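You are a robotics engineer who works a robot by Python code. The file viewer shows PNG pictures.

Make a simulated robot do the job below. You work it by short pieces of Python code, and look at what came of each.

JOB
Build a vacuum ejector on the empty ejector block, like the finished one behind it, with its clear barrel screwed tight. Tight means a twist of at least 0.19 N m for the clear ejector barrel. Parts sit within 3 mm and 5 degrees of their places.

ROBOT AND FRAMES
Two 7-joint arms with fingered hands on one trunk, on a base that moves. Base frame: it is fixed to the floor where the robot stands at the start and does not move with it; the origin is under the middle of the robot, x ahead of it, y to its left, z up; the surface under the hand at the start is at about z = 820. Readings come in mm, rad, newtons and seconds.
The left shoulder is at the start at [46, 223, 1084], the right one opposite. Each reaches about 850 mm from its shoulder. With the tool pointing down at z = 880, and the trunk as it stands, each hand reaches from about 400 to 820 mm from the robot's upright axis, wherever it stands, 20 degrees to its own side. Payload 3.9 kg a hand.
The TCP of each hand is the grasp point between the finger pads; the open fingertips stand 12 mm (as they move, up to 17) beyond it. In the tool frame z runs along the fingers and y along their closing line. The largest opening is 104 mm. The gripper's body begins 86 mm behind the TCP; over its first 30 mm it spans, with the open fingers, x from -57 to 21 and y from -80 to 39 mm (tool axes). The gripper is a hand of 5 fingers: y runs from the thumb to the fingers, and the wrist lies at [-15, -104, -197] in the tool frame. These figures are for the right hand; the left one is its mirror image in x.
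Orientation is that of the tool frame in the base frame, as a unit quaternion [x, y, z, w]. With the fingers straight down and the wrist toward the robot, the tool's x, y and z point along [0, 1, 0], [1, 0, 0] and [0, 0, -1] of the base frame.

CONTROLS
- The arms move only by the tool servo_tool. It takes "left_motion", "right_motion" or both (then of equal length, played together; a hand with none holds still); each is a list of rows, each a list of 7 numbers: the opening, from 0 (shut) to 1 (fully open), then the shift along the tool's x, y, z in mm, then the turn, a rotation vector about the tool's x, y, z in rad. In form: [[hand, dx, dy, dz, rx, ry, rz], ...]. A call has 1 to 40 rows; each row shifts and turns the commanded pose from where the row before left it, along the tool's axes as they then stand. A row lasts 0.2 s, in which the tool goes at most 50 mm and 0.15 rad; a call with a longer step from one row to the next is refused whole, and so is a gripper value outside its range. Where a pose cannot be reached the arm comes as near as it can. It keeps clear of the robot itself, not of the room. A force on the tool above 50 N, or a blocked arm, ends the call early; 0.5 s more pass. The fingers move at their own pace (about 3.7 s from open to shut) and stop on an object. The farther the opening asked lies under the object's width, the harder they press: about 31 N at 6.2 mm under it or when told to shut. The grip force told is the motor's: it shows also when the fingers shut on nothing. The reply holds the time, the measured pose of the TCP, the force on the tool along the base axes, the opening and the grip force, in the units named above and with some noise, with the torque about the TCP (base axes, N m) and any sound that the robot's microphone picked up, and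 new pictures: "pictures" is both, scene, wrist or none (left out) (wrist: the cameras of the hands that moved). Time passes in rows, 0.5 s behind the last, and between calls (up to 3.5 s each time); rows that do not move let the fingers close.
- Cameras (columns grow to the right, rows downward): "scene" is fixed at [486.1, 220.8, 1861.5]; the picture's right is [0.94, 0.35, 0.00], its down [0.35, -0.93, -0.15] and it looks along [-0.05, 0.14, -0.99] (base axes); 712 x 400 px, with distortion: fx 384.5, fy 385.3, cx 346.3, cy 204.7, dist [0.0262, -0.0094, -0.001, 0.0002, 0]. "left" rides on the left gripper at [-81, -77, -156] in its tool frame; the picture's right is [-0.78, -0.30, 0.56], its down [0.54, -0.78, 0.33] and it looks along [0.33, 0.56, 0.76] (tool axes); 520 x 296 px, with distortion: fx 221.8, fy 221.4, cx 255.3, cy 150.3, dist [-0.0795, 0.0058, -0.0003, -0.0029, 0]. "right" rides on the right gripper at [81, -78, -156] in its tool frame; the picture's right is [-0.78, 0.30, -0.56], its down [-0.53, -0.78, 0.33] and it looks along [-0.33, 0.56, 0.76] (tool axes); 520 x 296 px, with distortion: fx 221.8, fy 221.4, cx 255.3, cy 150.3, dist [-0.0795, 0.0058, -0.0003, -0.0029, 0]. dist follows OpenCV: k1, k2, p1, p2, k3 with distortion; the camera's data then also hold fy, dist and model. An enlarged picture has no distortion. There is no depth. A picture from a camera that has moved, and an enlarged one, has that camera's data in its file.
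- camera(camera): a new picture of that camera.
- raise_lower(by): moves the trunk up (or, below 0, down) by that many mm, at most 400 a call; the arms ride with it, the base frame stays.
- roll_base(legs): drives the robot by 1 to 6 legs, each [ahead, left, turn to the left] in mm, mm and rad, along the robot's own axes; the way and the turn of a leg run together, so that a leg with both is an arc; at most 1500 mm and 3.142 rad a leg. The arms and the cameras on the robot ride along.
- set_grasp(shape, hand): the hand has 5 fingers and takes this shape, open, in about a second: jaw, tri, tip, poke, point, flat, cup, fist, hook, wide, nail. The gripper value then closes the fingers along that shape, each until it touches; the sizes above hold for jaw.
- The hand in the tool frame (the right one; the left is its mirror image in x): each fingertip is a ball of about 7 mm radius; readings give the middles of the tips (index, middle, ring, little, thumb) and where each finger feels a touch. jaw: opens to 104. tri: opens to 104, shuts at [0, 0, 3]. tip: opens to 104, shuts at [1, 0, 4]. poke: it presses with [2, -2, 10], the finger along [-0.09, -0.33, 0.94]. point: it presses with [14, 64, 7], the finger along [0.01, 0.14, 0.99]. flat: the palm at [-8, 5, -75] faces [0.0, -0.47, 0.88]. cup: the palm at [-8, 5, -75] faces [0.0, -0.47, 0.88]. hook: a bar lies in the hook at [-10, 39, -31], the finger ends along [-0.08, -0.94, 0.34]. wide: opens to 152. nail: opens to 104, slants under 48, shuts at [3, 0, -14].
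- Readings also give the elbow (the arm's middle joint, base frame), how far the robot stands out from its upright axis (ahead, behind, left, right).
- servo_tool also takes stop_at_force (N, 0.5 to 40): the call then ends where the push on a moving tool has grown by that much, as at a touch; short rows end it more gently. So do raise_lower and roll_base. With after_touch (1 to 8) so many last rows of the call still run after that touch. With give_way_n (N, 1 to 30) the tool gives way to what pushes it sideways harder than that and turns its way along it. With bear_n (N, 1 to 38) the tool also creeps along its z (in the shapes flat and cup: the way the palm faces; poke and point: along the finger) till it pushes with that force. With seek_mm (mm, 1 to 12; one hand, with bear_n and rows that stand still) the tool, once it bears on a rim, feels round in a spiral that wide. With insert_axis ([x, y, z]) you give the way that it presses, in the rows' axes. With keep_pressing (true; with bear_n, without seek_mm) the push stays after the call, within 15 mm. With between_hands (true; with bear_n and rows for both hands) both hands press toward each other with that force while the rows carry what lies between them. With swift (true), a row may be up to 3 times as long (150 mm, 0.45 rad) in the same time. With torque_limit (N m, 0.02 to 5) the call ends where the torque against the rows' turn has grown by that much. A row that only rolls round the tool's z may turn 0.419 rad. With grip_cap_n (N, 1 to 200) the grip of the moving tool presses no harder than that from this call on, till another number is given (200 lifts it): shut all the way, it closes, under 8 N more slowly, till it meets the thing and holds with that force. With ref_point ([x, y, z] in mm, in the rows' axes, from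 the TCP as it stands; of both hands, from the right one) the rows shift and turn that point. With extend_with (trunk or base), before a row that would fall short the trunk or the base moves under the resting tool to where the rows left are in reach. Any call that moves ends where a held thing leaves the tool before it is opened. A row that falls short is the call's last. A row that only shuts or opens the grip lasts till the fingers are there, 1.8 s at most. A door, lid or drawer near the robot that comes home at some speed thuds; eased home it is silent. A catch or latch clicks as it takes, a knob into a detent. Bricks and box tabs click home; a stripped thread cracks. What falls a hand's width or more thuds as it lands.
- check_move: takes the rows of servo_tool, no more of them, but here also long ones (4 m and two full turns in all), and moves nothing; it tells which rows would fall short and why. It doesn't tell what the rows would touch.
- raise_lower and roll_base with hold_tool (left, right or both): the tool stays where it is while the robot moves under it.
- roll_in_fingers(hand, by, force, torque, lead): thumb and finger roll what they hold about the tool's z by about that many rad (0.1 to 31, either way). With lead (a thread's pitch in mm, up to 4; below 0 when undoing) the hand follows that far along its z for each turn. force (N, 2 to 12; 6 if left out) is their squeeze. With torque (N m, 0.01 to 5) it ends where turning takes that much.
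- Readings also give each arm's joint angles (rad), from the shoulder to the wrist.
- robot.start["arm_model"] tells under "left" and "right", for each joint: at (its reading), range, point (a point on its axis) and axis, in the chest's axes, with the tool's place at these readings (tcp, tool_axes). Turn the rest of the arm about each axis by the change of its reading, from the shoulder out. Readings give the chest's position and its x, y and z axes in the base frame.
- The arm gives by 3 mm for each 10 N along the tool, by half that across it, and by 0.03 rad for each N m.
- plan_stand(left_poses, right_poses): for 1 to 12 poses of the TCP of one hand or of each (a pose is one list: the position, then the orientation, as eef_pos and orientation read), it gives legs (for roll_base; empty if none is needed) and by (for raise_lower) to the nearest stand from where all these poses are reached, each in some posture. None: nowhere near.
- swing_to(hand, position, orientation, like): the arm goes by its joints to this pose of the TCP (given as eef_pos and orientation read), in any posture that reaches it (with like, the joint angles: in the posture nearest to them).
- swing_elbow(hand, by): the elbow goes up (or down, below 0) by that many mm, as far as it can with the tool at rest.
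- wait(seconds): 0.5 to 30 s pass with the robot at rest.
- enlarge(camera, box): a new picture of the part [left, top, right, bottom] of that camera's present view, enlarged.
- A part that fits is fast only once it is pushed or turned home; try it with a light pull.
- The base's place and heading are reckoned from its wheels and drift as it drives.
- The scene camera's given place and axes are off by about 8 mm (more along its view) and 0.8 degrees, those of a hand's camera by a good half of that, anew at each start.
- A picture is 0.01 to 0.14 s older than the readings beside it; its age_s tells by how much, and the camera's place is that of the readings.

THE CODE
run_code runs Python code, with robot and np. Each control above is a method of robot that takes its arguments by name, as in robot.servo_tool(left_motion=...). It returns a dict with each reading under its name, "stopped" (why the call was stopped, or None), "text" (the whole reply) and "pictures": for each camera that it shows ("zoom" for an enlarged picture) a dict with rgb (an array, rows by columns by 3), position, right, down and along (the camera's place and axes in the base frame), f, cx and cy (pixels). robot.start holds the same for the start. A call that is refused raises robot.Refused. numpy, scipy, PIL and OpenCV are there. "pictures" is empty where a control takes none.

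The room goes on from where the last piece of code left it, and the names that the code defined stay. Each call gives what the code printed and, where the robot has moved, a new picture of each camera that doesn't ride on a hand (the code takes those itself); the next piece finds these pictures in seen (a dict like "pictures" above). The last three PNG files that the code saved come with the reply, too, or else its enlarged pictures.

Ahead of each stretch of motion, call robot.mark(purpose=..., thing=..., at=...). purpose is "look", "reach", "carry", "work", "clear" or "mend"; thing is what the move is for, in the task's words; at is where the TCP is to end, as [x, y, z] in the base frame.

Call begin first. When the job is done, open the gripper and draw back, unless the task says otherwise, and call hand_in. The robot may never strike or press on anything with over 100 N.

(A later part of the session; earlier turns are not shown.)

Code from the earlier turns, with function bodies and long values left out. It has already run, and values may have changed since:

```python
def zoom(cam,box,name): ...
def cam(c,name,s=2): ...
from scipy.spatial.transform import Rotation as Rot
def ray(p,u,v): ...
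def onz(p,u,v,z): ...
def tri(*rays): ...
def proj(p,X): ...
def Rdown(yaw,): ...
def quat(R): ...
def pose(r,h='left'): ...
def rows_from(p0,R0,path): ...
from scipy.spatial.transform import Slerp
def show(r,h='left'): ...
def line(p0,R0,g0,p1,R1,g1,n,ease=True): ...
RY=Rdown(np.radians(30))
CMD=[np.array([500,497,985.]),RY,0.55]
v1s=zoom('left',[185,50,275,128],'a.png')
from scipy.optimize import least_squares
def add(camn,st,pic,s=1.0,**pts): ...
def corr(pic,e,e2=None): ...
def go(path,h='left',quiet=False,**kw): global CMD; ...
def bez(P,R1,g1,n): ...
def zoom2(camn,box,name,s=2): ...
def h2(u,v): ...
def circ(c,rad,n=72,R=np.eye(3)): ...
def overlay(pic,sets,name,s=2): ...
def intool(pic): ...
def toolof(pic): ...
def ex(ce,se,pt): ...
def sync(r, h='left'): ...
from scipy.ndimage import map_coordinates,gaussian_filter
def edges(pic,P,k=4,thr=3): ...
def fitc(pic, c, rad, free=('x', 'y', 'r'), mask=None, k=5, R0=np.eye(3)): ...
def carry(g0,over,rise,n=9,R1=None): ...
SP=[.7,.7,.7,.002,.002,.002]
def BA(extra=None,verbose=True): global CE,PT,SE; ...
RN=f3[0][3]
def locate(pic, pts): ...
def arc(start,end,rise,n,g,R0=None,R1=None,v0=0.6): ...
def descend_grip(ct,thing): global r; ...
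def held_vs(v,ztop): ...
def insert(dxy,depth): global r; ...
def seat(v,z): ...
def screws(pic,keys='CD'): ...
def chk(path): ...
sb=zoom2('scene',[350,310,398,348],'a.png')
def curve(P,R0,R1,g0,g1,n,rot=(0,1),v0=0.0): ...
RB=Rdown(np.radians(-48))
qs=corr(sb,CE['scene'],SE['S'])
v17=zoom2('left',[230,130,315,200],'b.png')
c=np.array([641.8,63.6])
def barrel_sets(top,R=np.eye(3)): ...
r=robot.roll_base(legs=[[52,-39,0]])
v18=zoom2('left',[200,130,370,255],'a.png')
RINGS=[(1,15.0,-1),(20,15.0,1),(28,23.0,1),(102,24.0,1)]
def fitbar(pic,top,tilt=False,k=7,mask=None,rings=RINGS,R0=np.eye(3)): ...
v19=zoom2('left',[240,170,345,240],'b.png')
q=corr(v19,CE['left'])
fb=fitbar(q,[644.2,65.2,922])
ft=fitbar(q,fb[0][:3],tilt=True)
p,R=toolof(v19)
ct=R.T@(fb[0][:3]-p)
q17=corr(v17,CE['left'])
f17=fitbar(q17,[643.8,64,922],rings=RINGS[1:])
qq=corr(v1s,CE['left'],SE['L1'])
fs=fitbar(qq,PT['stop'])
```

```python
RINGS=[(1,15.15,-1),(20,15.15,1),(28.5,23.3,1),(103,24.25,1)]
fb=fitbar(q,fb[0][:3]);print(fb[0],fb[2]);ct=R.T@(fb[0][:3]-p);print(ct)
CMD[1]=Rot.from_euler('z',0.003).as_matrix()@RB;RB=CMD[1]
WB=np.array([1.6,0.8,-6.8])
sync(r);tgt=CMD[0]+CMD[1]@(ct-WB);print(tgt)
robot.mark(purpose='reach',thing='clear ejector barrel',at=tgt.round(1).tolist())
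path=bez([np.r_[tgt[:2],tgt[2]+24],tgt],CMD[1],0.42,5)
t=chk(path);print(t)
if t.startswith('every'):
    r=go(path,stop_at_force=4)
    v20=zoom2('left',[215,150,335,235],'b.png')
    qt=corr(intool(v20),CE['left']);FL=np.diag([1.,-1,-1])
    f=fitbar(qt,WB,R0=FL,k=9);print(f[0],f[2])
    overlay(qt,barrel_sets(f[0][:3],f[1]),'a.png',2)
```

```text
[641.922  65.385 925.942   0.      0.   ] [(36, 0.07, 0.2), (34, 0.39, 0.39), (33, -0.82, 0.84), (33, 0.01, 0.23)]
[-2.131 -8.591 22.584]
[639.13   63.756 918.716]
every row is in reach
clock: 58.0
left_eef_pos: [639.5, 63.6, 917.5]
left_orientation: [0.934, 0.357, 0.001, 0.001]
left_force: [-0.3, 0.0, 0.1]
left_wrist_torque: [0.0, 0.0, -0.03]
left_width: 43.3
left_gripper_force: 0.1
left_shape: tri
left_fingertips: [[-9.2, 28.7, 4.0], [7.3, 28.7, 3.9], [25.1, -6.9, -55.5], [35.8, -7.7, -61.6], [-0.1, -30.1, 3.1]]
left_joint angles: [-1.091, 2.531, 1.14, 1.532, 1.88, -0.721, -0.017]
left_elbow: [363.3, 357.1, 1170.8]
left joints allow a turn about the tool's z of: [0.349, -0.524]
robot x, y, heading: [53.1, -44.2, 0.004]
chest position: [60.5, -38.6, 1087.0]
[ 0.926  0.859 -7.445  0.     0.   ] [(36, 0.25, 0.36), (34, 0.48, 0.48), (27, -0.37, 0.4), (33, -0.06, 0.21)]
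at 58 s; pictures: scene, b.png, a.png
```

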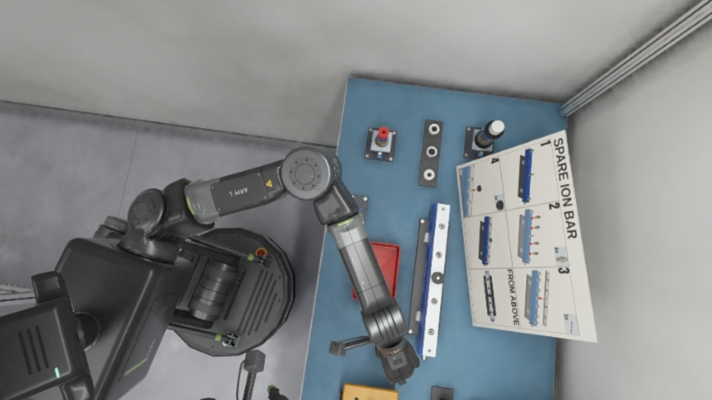

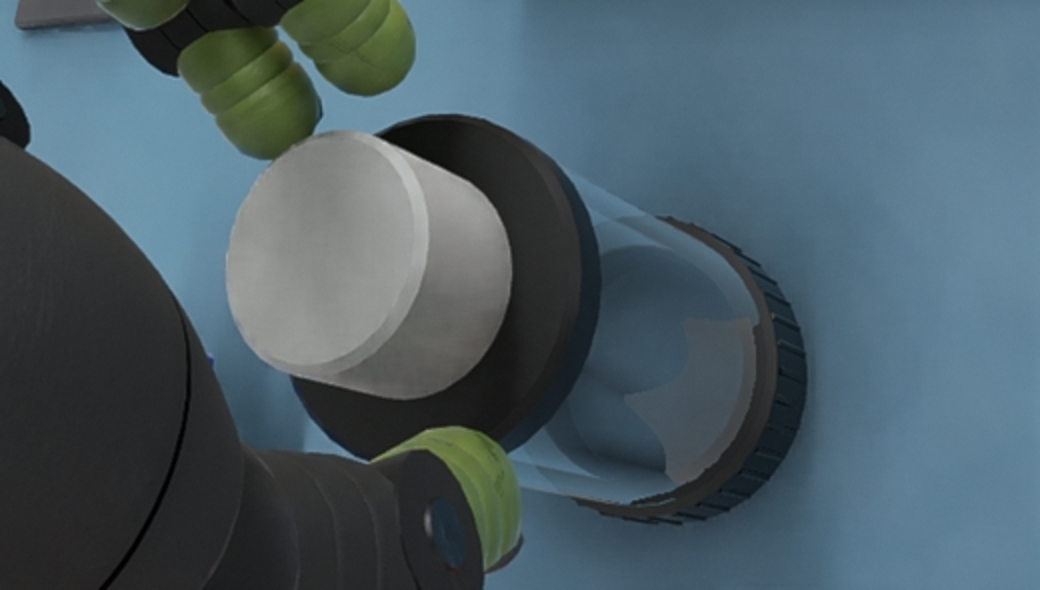

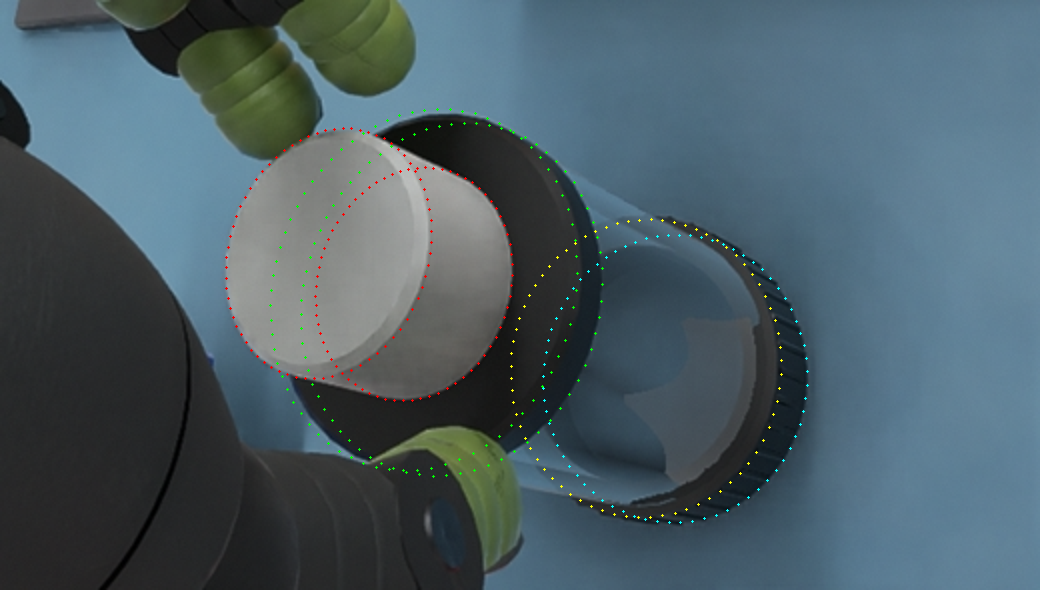

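```python
a=CMD[0].copy()
r=go([(a,RB,0.0),(a,RB,0.0)],grip_cap_n=22)
v21=zoom2('left',[215,150,335,235],'b.png')
qt=corr(intool(v21),CE['left'])
f=fitbar(qt,WB,R0=FL,k=9,tilt=True);print(f[0],f[2])
overlay(qt,barrel_sets(f[0][:3],f[1]),'a.png',2)
sync(r);a=CMD[0].copy()
def carrybar(ys,n=22):
    RS=Rdown(np.radians(ys))
    return [(a+[0,0,z],RB,0.0) for z in (3,10,22)]+curve([a+[0,0,22],a+[-25,25,130],[470,480,1055],[455,566,1036]],RB,RS,0,0,n,rot=(.1,1),v0=.4)
for ys in (90,110,120):
    path=carrybar(ys,26)+[([455,566,960],Rdown(np.radians(ys)),0)]
    print(ys,chk(path))
    for ye in (-50,-70):
        print('  ',ye,chk(path+[([455,566,960],RY,0),([455,566,958],Rdown(np.radians(ye)),0)]))
```

```text
clock: 60.0
left_eef_pos: [639.4, 63.6, 917.5]
left_orientation: [0.934, 0.357, 0.001, 0.001]
left_force: [0.0, 0.6, -0.7]
left_mean force: [-0.12, -0.09, 0.02]
left_wrist_torque: [-0.01, -0.01, 0.0]
left_width: 20.1
left_gripper_force: 22.0
left_shape: tri
left_fingertips: [[-9.4, 15.5, 5.0], [10.1, 17.9, 3.9], [25.7, -7.1, -61.8], [35.3, -7.6, -68.9], [-1.4, -17.8, 2.4]]
left_touch: [[-6.4, 12.3, 4.1], [7.9, 13.5, 3.8], -, -, [-1.0, -13.2, 2.9]]
left_joint angles: [-1.091, 2.531, 1.14, 1.532, 1.88, -0.721, -0.017]
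left_elbow: [363.3, 357.1, 1170.8]
left joints allow a turn about the tool's z of: [0.349, -0.524]
robot x, y, heading: [53.1, -44.2, 0.004]
chest position: [60.4, -38.6, 1087.0]
[ 1.164 -0.323 -8.095  0.007 -0.02 ] [(35, 0.21, 0.35), (26, 0.45, 0.49), (30, -0.27, 0.27), (34, -0.05, 0.17)]
90 every row is in reach
   -50 every row is in reach
   -70 every row is in reach
110 every row is in reach
   -50 every row is in reach
   -70 every row is in reach
120 every row is in reach
   -50 every row is in reach
   -70 every row is in reach
at 60 s; pictures: scene, b.png, a.png
```

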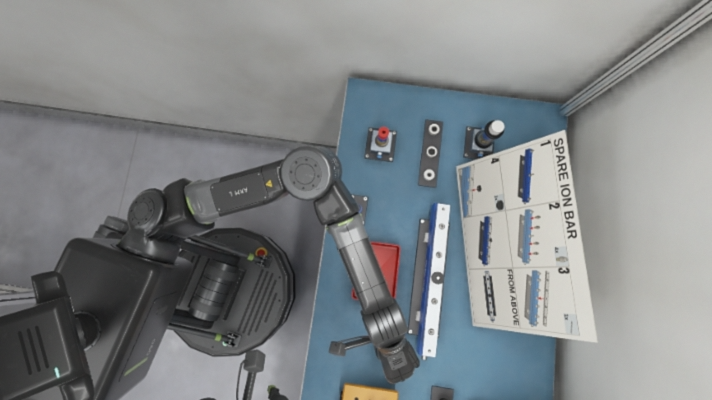

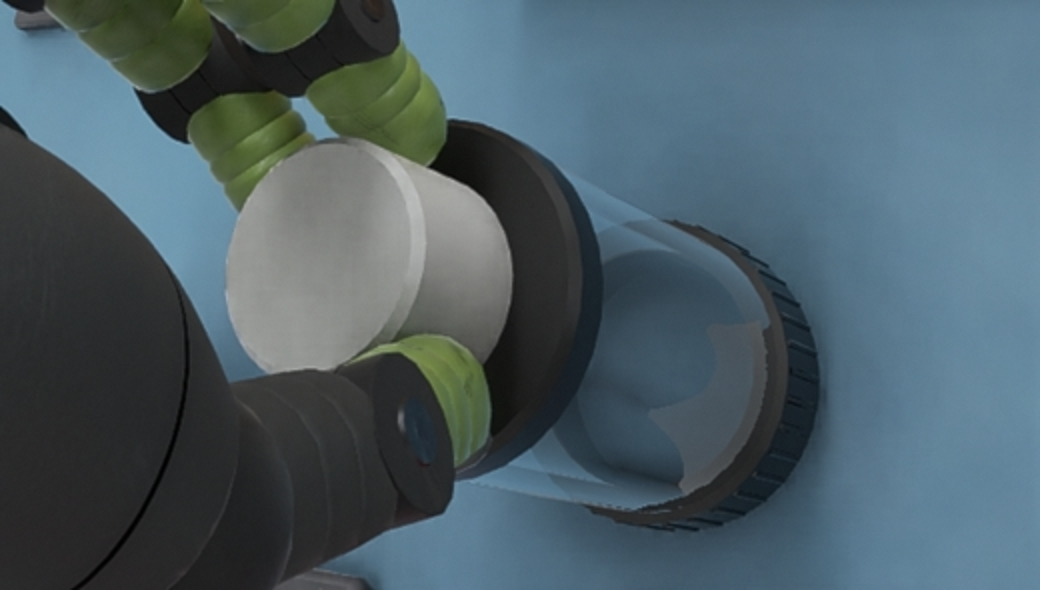

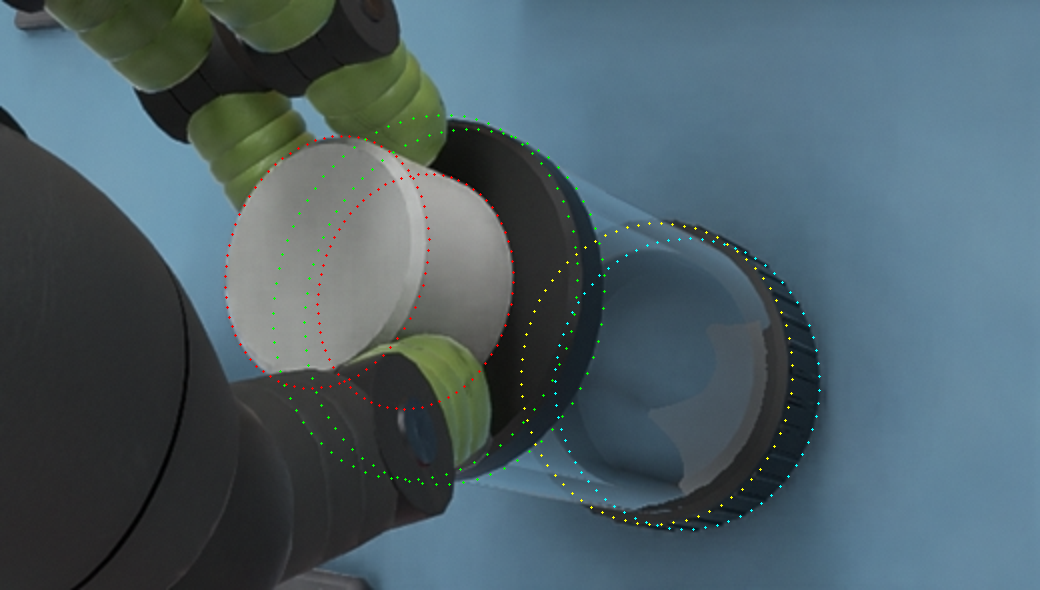

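```python
robot.mark(purpose='carry',thing='clear ejector barrel',at=[455,566,958])
path=carrybar(105,27)
rows=np.array(rows_from(CMD[0],CMD[1],path));print(np.linalg.norm(rows[:,1:4],axis=1).max(),np.linalg.norm(rows[:,4:],axis=1).max(),chk(path))
r=go(path)
pl22=cam('left','b.png')
v22=zoom2('left',[215,145,375,260],'a.png')
qt=corr(intool(v22),CE['left'])
f=fitbar(qt,WB,R0=FL,k=9,tilt=True);print(f[0],f[2])
q=corr(v22,CE['left']);print({k:proj(q,PT[k])[0]*2 for k in 'ABCD'})
```

```text
29.45396232382742 0.13709476672685506 every row is in reach
clock: 66.4
left_eef_pos: [458.3, 567.1, 1034.3]
left_orientation: [-0.127, 0.992, -0.001, 0.001]
left_force: [0.0, 0.9, -1.4]
left_wrist_torque: [0.02, 0.02, -0.01]
left_width: 20.8
left_gripper_force: 21.9
left_shape: tri
left_fingertips: [[-6.6, 14.9, 3.2], [10.1, 17.9, 3.9], [25.6, -4.2, -65.6], [37.1, -6.4, -70.5], [2.0, -19.2, 3.2]]
left_touch: [[-5.9, 11.9, 2.1], [9.0, 13.5, 4.0], -, -, [0.6, -15.8, 2.9]]
left_joint angles: [-0.33, 1.937, 0.6, 1.513, 1.264, -1.913, 1.824]
left_elbow: [169.4, 485.0, 1190.4]
left joints allow a turn about the tool's z of: [3.142, -1.222]
robot x, y, heading: [53.1, -44.2, 0.004]
chest position: [60.5, -37.3, 1087.1]
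[ 2.517 -1.176 -7.711 -0.005 -0.021] [(36, 0.27, 0.51), (26, 0.22, 0.31), (30, -0.18, 0.21), (34, 0.01, 0.11)]
{'A': array([520.752, 276.858]), 'B': array([697.004, 193.307]), 'C': array([609.89 , 505.385]), 'D': array([814.585, 427.958])}
at 66 s; pictures: scene, b.png, a.png
```

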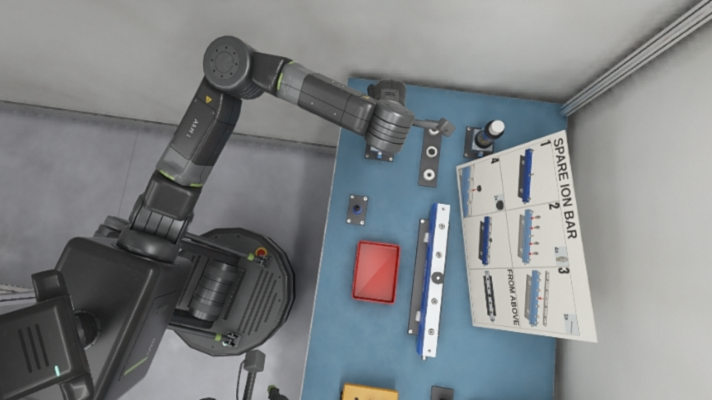

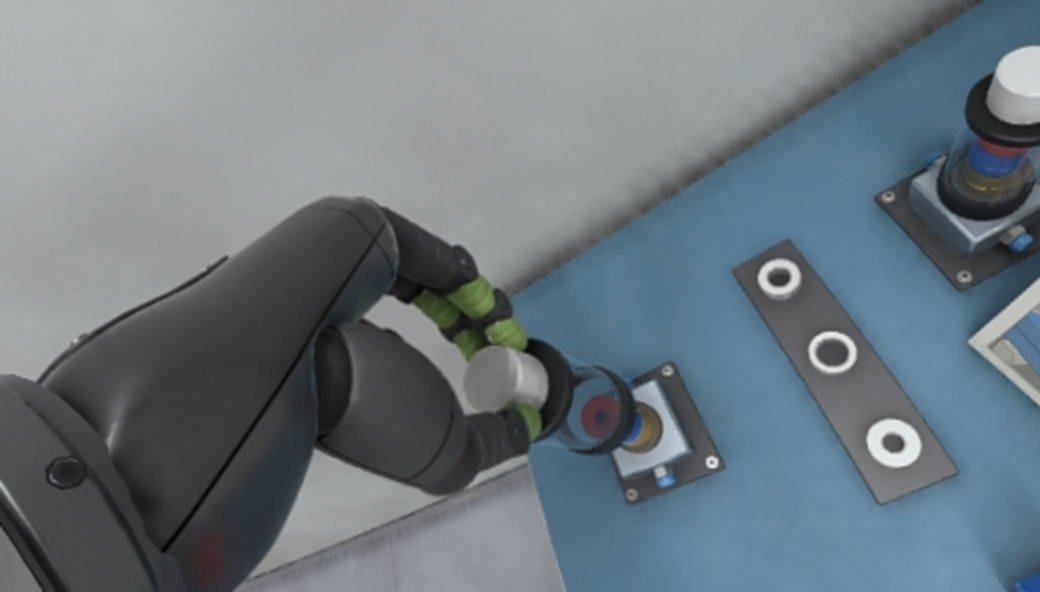

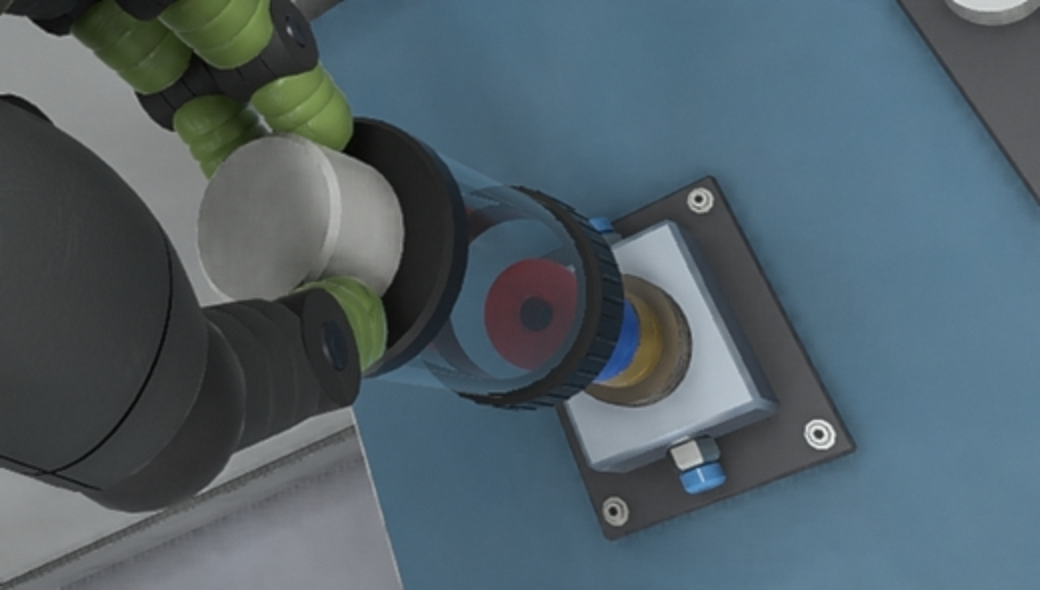

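```python
def locate(pic,pts):
    q0=corr(pic,CE['left']);Rc=np.stack([q0['right'],q0['down'],q0['along']],1)
    def f(e):
        q=corr(pic,CE['left'],e)
        return np.r_[np.concatenate([(proj(q,PT[k])[0]-np.array(uv))/.5 for k,uv in pts.items()]),(Rc@e[:3])/[3,3,.8],(Rc@e[3:])/[.002,.002,.006]]
    s=least_squares(f,np.zeros(6),x_scale=SP);print('  loc',Rc@s.x[:3],Rc@s.x[3:],np.abs(s.fun[:-6]).max().round(2))
    return corr(pic,CE['left'],s.x),s.x
AX=np.array([454.9,567.0])
def barstate(v,pts):
    q,e=locate(v,pts)
    p,R=toolof(v);f=fitbar(q,p+R@np.array([2.5,-1,-7.7])+(q['position']-corr(v,CE['left'])['position']),k=9,tilt=True,rings=RINGS)
    top=f[0][:3];bot=top-f[1][:,2]*103
    print('top',top,'bottom',bot,'tilt',f[0][3:],f[2])
    overlay(q,barrel_sets(top,f[1])+[(circ(np.r_[AX,925.7],RN),(255,255,255)),(circ(np.r_[AX,867.1],18),(255,255,255))],'a.png',3)
    return q,f
q,f=barstate(v22,dict(B=h2(699,198),C=h2(613,510),D=h2(818,433)))
print('red',fitc(q,np.r_[AX,925.7],RN,free='xy',mask=lambda E:E[:,0]<280))
print(fitbar(q,f[0][:3],tilt=True)[0])
```

```text
loc [-0.331  1.07   0.248] [ 0.     0.    -0.002] 0.49
top [ 455.239  566.03  1042.031] bottom [457.398 566.798 939.057] tilt [ 0.007 -0.021] [(36, 0.16, 0.52), (26, 0.02, 0.08), (30, -0.02, 0.17), (34, -0.0, 0.13)]
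red (array([454.155, 566.07 , 925.7  ,  13.564,   0.   ,   0.   ]), 0.07293351729427679, 47)
[ 456.509  565.265 1043.941    0.009   -0.02 ]
at 66 s; pictures: a.png
```

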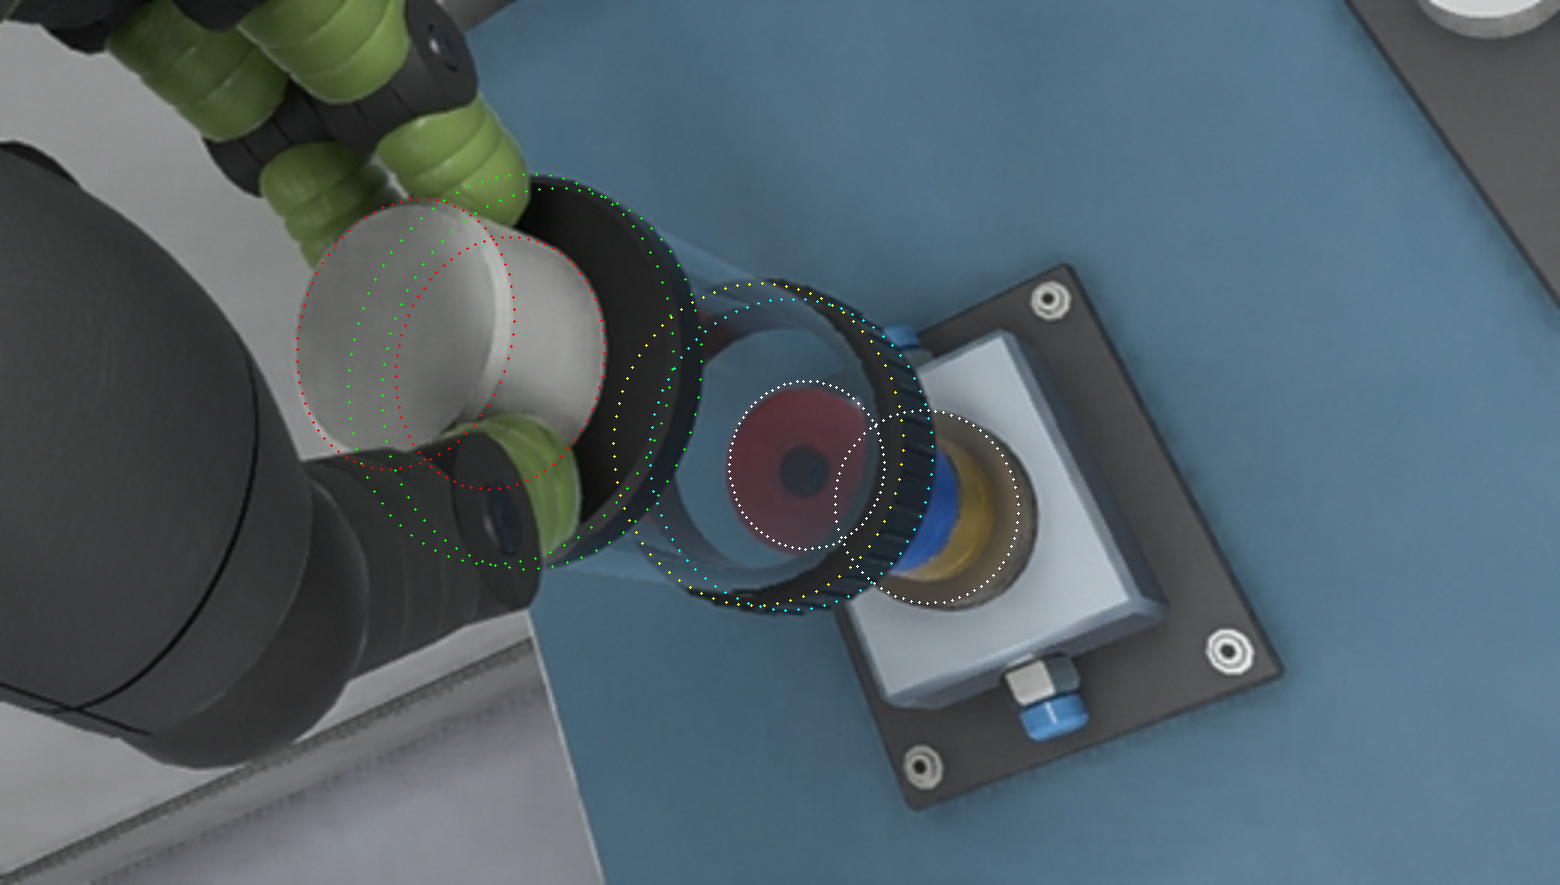

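```python
sync(r);a=CMD[0].copy();RS=CMD[1].copy()
RT=Rot.from_rotvec([-0.006,0.019,0]).as_matrix()@RS
d=np.array([-0.9,0.5,0])
path=[(a+d*.5+[0,0,-2],Slerp([0,1],Rot.from_matrix([RS,RT]))(.5).as_matrix(),0.0)]+[(a+d+[0,0,-z],RT,0.0) for z in list(np.linspace(6,64,13))+[66.5]]
r=go(path,stop_at_force=3)
v23=zoom2('left',[215,145,375,260],'b.png')
q=corr(v23,CE['left']);print({k:proj(q,PT[k])[0]*2 for k in 'ABCD'})
```

```text
clock: 69.8
left_eef_pos: [455.5, 568.0, 969.9]
left_orientation: [-0.127, 0.992, -0.003, -0.008]
left_force: [-0.2, 0.4, 0.2]
left_wrist_torque: [0.01, 0.0, -0.03]
left_width: 20.7
left_gripper_force: 21.8
left_shape: tri
left_fingertips: [[-8.2, 14.7, 3.0], [10.0, 18.6, 3.3], [25.6, -4.2, -65.6], [37.1, -6.4, -70.5], [0.7, -19.9, 3.0]]
left_touch: [[-5.8, 10.6, 2.9], [8.2, 13.8, 3.0], -, -, [1.8, -14.8, 2.6]]
left_joint angles: [-0.302, 1.955, 0.354, 1.58, 1.326, -1.733, 1.941]
left_elbow: [167.4, 484.5, 1190.6]
left joints allow a turn about the tool's z of: [2.967, -1.396]
robot x, y, heading: [53.1, -44.2, 0.004]
chest position: [59.3, -36.8, 1088.4]
{'A': array([447.889, 238.798]), 'B': array([646.772, 136.433]), 'C': array([543.483, 502.876]), 'D': array([780.975, 409.049])}
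at 70 s; pictures: scene, b.png
```

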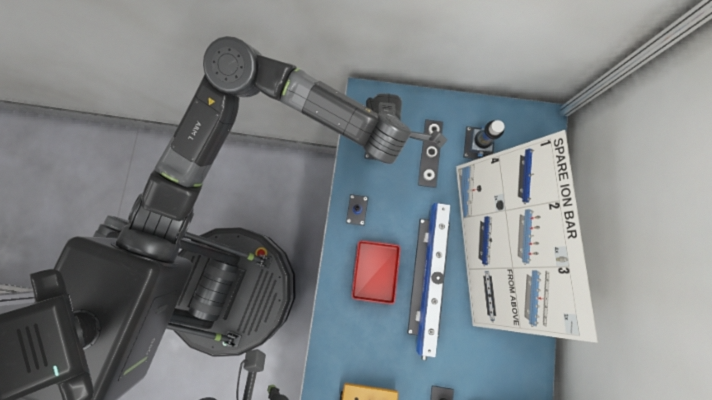

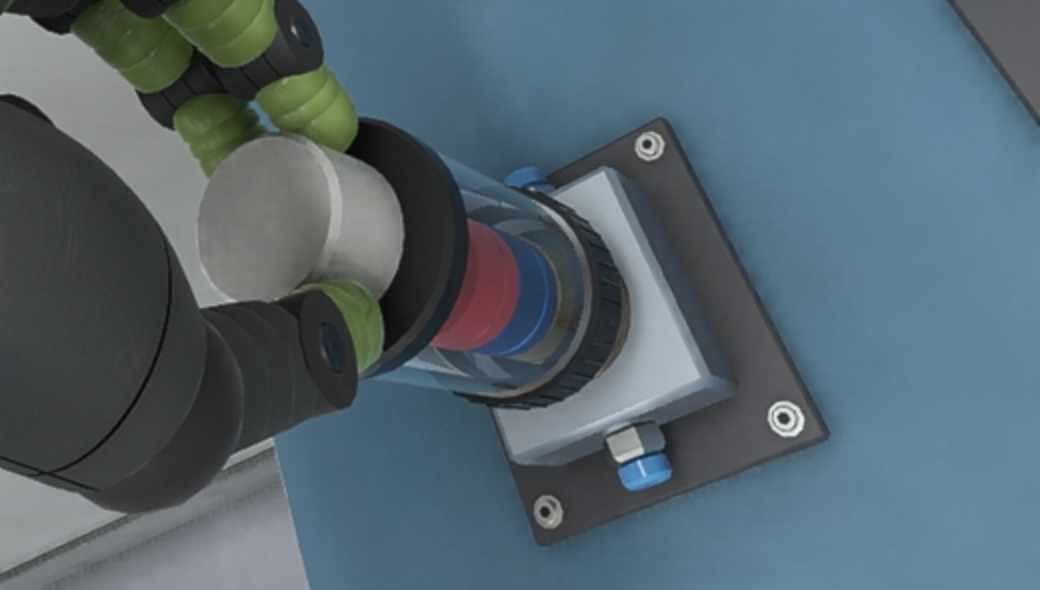

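```python
q,f=barstate(v23,dict(B=h2(648,144),C=h2(545,511),D=h2(784,417)))
print(fitbar(q,f[0][:3],tilt=True)[0])
print('red',fitc(q,np.r_[AX,906.7],RN,free='xy',mask=lambda E:E[:,0]>245,k=3))
```

```text
loc [-0.016  1.541  0.149] [ 0.    -0.    -0.002] 0.66
top [453.653 567.07  977.024] bottom [453.417 567.373 874.024] tilt [0.003 0.002] [(36, 0.15, 0.55), (29, -0.01, 0.11), (31, 0.02, 0.12), (34, -0.05, 0.22)]
[455.04  566.254 979.072   0.005   0.004]
red (array([453.759, 566.252, 906.7  ,  13.564,   0.   ,   0.   ]), 0.05058621332478971, 23)
at 70 s; pictures: a.png
```

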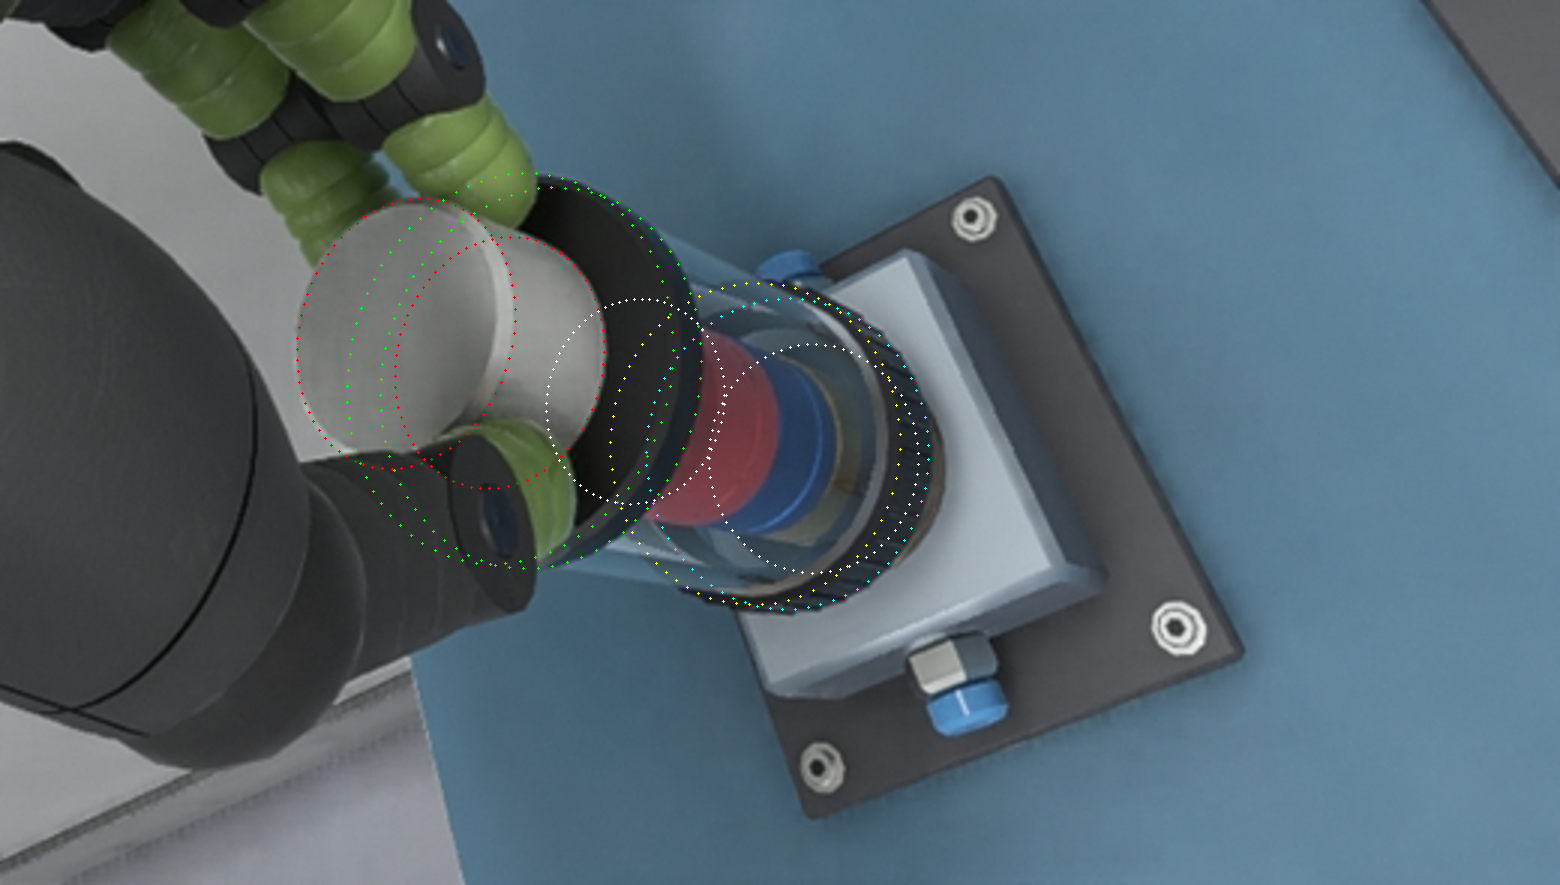

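```python
sync(r);a=CMD[0].copy();d=np.array([0.6,-0.3,0])
path=[(a+d*min(1,z/4)+[0,0,-z],RT,0.0) for z in [2,4,5.5]+list(np.arange(7,20.1,1.0))]
r=go(path,stop_at_force=3)
def autoscrews(v,off=np.array([0,1.5,0.]),keys='ABCD'):
    q=corr(v,CE['left']);q['position']=q['position']+off;g=v['rgb'].astype(float).mean(2);out={}
    for k in keys:
        u,w_=proj(q,PT[k])[0];dep=(PT[k]-q['position'])@q['along'];sc=v['f']/dep
        if not(14<u<g.shape[1]-14 and 14<w_<g.shape[0]-14): continue
        D=gaussian_filter(g,2.0*sc)-gaussian_filter(g,.9*sc);w=int(2.2*sc)+1
        u0,v0=int(round(u)),int(round(w_));W=D[v0-w:v0+w+1,u0-w:u0+w+1];j,i=np.unravel_index(np.argmax(W),W.shape)
        if min(i,j)==0 or max(i,j)==2*w: continue
        i+=u0-w;j+=v0-w
        an=np.linspace(0,6.28,16);ring=map_coordinates(g,[j+2.4*sc*np.sin(an),i+2.4*sc*np.cos(an)],order=1)
        if D[j,i]<15 or np.percentile(ring,25)<g[j,i]+25: continue
        du=.5*(D[j,i-1]-D[j,i+1])/(D[j,i-1]-2*D[j,i]+D[j,i+1]);dv=.5*(D[j-1,i]-D[j+1,i])/(D[j-1,i]-2*D[j,i]+D[j+1,i])
        out[k]=(float(i+du),float(j+dv))
    print('  screws',{k:(round(2*x[0]),round(2*x[1])) for k,x in out.items()})
    return out
v24=zoom2('left',[215,145,375,260],'b.png')
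q,f=barstate(v24,autoscrews(v24))
```

```text
clock: 72.9
left_eef_pos: [457.6, 568.2, 956.5]
left_orientation: [-0.127, 0.992, -0.004, -0.007]
left_force: [1.7, 1.6, -0.6]
left_wrist_torque: [-0.08, -0.03, -0.01]
left_width: 20.3
left_gripper_force: 22.4
left_shape: tri
left_fingertips: [[-8.2, 14.7, 3.0], [9.8, 17.0, 2.8], [25.6, -4.2, -65.6], [37.1, -6.4, -70.5], [0.7, -19.9, 3.0]]
left_touch: [[-5.9, 10.6, 3.0], [7.6, 13.3, 2.6], -, -, [1.0, -14.5, 3.0]]
left_joint angles: [-0.326, 1.944, 0.349, 1.59, 1.319, -1.707, 1.962]
left_elbow: [168.6, 487.2, 1186.8]
left joints allow a turn about the tool's z of: [2.443, -1.396]
robot x, y, heading: [53.1, -44.2, 0.004]
chest position: [59.7, -36.5, 1088.4]
stopped in row 13 (left hand): the force on the tool changed by as much as was asked; the commanded pose now lies on the row's line, as far along as the tool got
STOPPED stopped in row 13 (left hand): the force on the tool changed by as much as was asked; the commanded pose now lies on the row's line, as far along as the tool got
  screws {'B': (623, 129), 'C': (516, 510), 'D': (762, 413)}
  loc [ 0.383  1.359 -0.597] [-0.    -0.001 -0.004] 0.89
top [455.252 566.763 962.542] bottom [455.352 566.915 859.542] tilt [ 0.001 -0.001] [(36, 0.11, 0.51), (27, -0.03, 0.08), (31, 0.01, 0.11), (34, -0.04, 0.11)]
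at 73 s; pictures: scene, b.png, a.png
```

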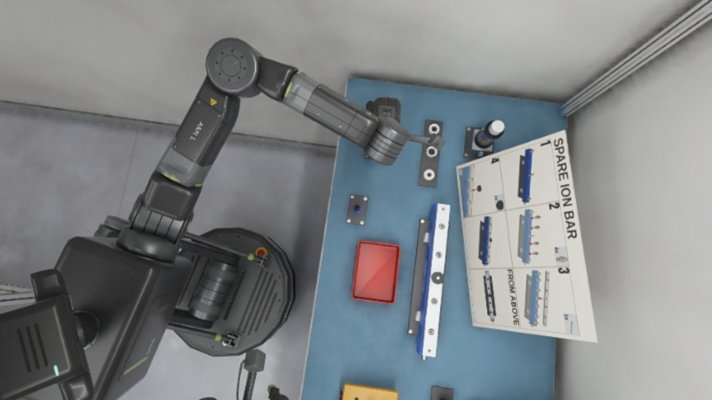

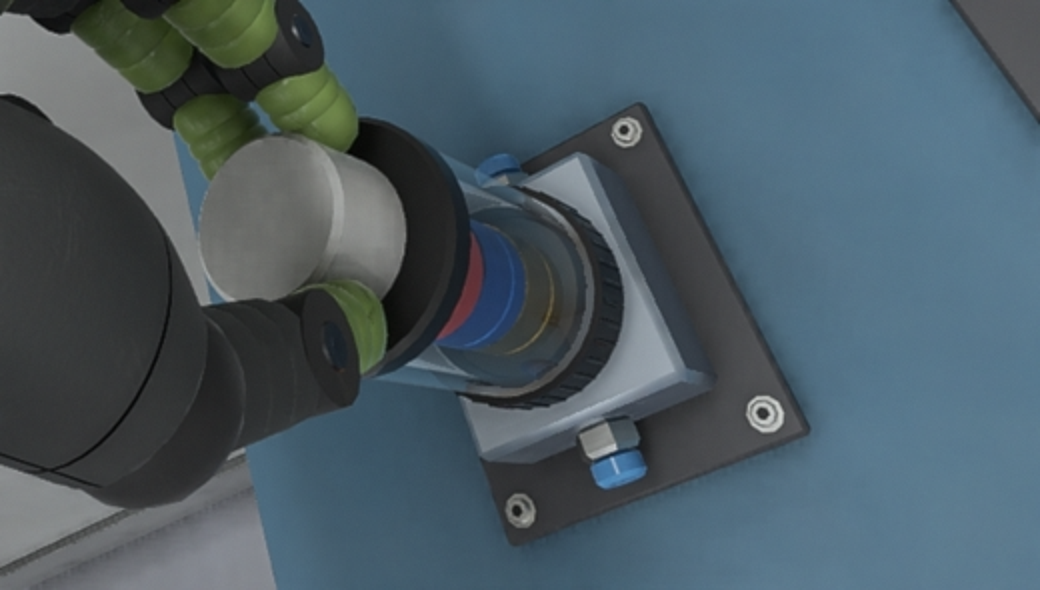

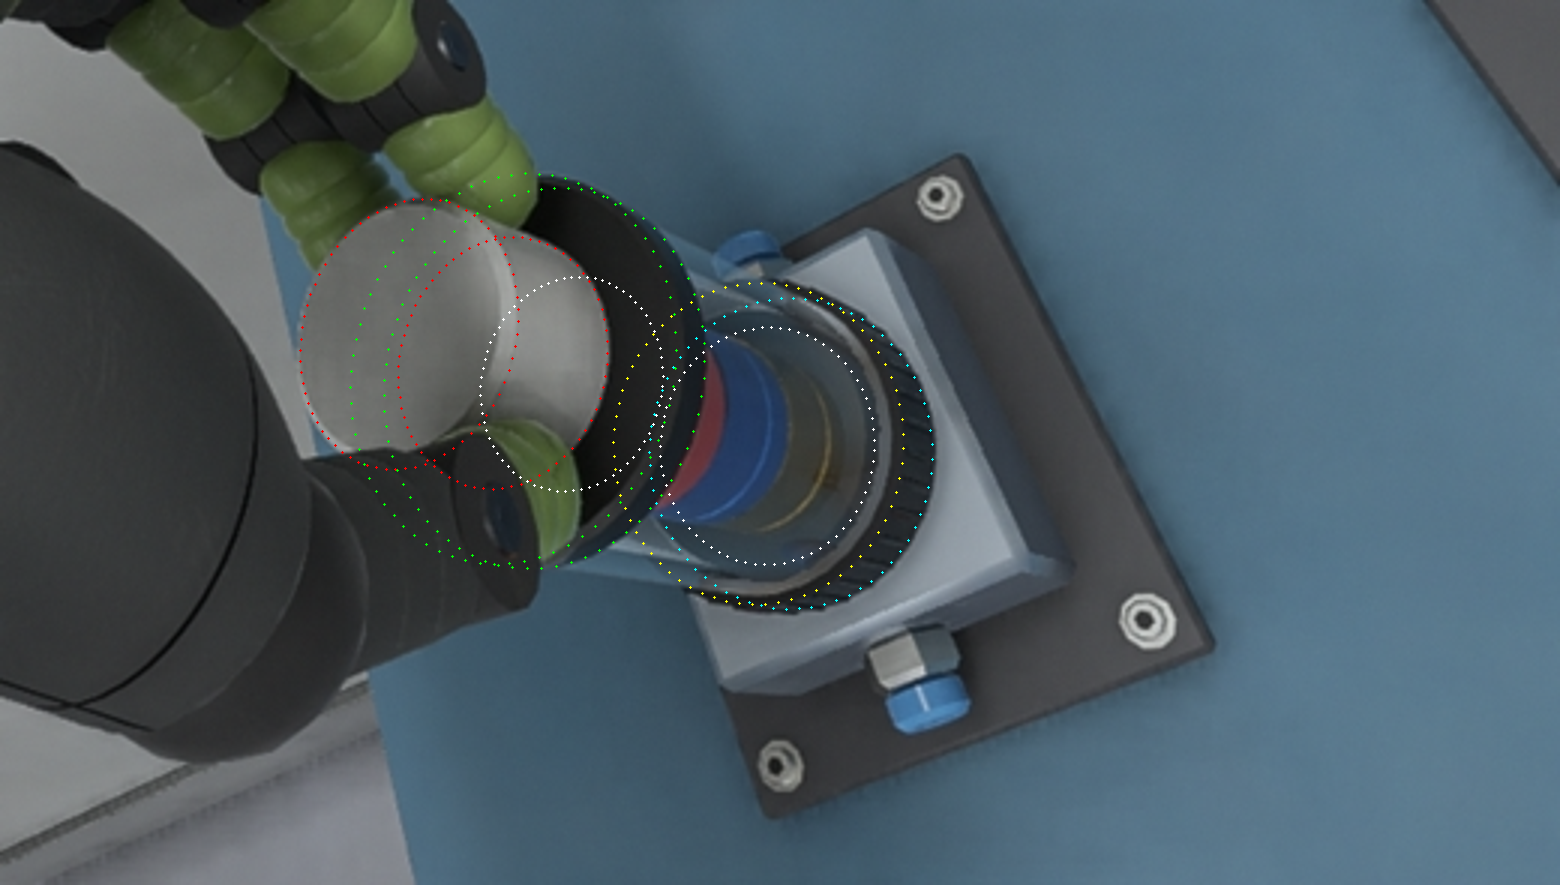

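```python
qt=corr(intool(v24),CE['left']);ft=fitbar(qt,[3,-.5,-6],R0=FL,k=7,tilt=True,rings=RINGS);print(ft[0])
sync(r);a=CMD[0].copy()
C0=a+RT@np.array([3.2,-0.4,0])
def turnpath(C,ang,step,g,shift=np.zeros(3),ramp=True):
    n=int(np.ceil(abs(ang)/step))+(1 if ramp else 0)
    w=np.ones(n)
    if ramp: w[0]=w[-1]=.5
    th=np.cumsum(w)/w.sum()*ang;out=[]
    for i,t in enumerate(th):
        Q=Rot.from_euler('z',t).as_matrix()
        out.append((C+Q@(CMD[0]-C)+shift*min(1,(i+1)/3),Q@CMD[1],g))
    return out
def yawof(r):
    R=pose(r)[1];return np.degrees(np.arctan2(R[1,1],R[0,1]))
path=turnpath(C0,-np.radians(165),0.145,0.0,shift=np.array([.3,.3,0]))
t=chk(path);print(t,len(path))
if t.startswith('every'):
    robot.mark(purpose='work',thing='clear ejector barrel',at=[453,565,954])
    r=go(path,bear_n=3,torque_limit=0.16,grip_cap_n=18);print(yawof(r))
    v25=zoom2('left',[215,145,375,260],'b.png')
    q,f=barstate(v25,autoscrews(v25))
```

```text
[ 3.205 -0.236 -5.616 -0.006 -0.017]
every row is in reach 21
clock: 77.6
left_eef_pos: [450.6, 565.0, 954.9]
left_orientation: [0.967, 0.256, 0.011, -0.002]
left_force: [2.9, -0.5, 1.2]
left_wrist_torque: [0.02, 0.01, 0.03]
left_width: 21.2
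left_gripper_force: 18.3
left_shape: tri
left_fingertips: [[-7.9, 15.8, 3.5], [8.0, 18.3, 3.2], [25.6, -4.2, -65.6], [37.1, -6.4, -70.5], [0.2, -19.9, 2.9]]
left_touch: [[-5.7, 11.1, 3.2], [8.1, 13.6, 3.2], -, -, [1.8, -15.4, 3.3]]
left_joint angles: [0.965, 1.307, -0.202, 1.007, 1.723, -1.902, -1.342]
left_elbow: [179.2, 498.7, 1039.1]
left joints allow a turn about the tool's z of: [0.175, -0.175]
robot x, y, heading: [53.1, -44.2, 0.004]
chest position: [59.4, -37.1, 1088.5]
-60.34490823236679
  screws {'B': (476, 483)}
  loc [-1.944 -0.322 -0.07 ] [-0.  0. -0.] 0.06
top [454.511 567.185 962.17 ] bottom [454.687 567.387 859.171] tilt [ 0.002 -0.002] [(36, 0.08, 0.35), (27, -0.15, 0.17), (31, 0.08, 0.15), (34, -0.08, 0.29)]
at 78 s; pictures: scene, b.png, a.png
```

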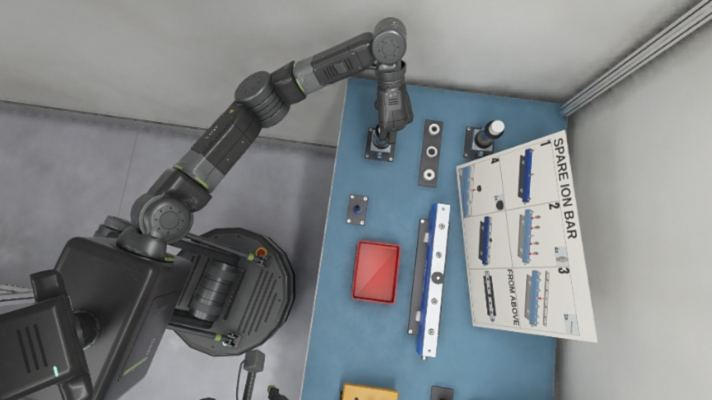

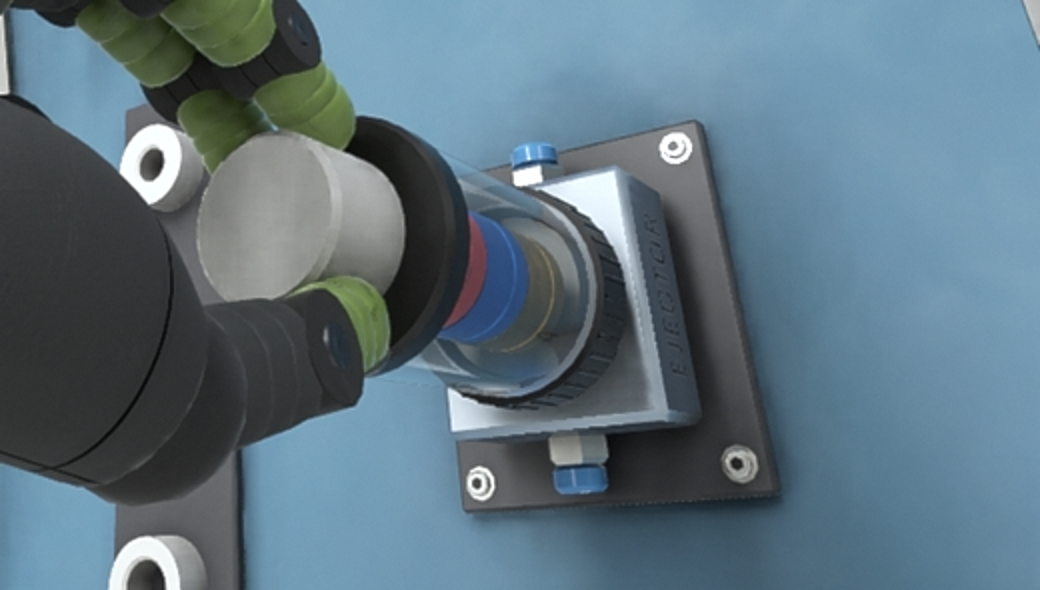

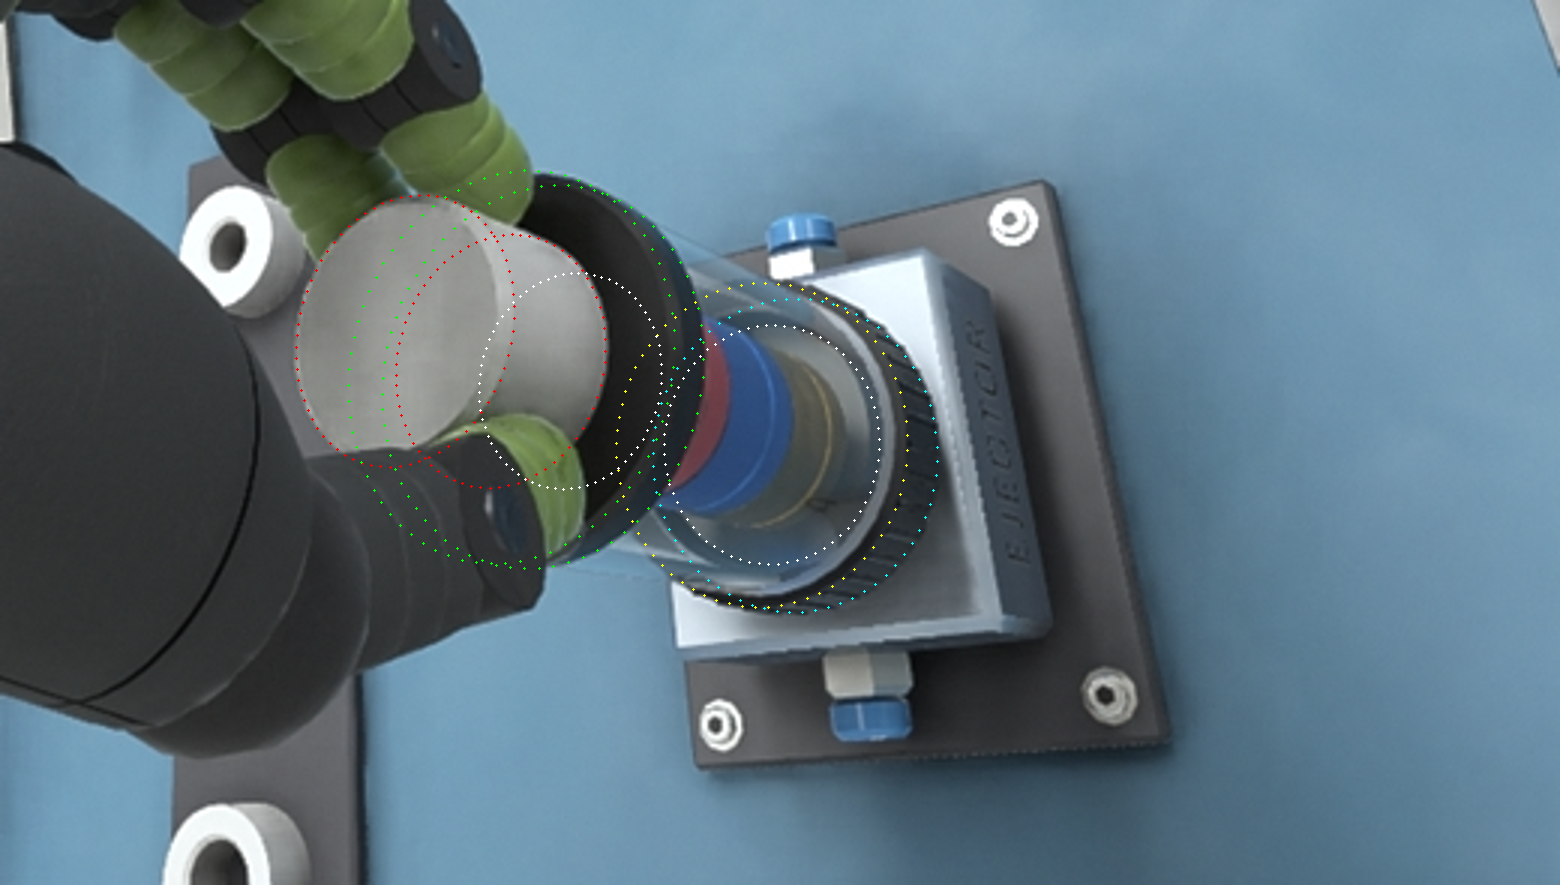

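```python
q,f=barstate(v25,dict(C=h2(674,146),A=h2(737,463),B=h2(477,483)))
qt=corr(intool(v25),CE['left']);ft=fitbar(qt,[3,-.5,-6],R0=FL,k=7,tilt=True,rings=RINGS);print(ft[0])
sync(r);REF=np.array([1.8,0.3,0.])
Cw=CMD[0]+CMD[1]@np.r_[ft[0][:2],0];print(Cw)
y0=np.arctan2(CMD[1][1,1],CMD[1][0,1]);print(np.degrees(y0))
pref=CMD[0]+CMD[1]@REF
Cn_=np.r_[Cw[0]+0.4,Cw[1]+0.1,Cw[2]-0.5]
first=rows_from(pref,CMD[1],[(pref,CMD[1],0.42),(Cn_,Rdown(y0+0.12),0.42)])
def rolls(ang,step,g):
    n=int(np.ceil(abs(ang)/step))+1;w=np.ones(n);w[0]=w[-1]=.5
    return [[g,0,0,0,0,0,float(x)] for x in w/w.sum()*ang]
for ys in (105,115,125):
    back=first+rolls(-(np.radians(ys)-y0-0.12),0.3,0.42)
    fw=rolls(np.radians(ys+50),0.3,0.0)
    try: print(ys,robot.check_move(left_motion=back+fw,ref_point=REF.tolist())['text'].split('\nleft fingertips')[0])
    except Exception as e: print('ERR',e)
```

```text
loc [-2.326 -0.119  0.385] [-0.    -0.    -0.001] 0.5
top [454.149 567.248 962.673] bottom [454.364 567.44  859.673] tilt [ 0.002 -0.002] [(36, 0.08, 0.34), (27, -0.14, 0.18), (31, 0.07, 0.15), (34, -0.08, 0.29)]
[ 2.816 -0.368 -6.954  0.002 -0.023]
[452.854 566.726 954.956]
-59.99949934018005
105 every row is in reach
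115 every row is in reach
125 every row is in reach
at 78 s; pictures: scene, a.png
```

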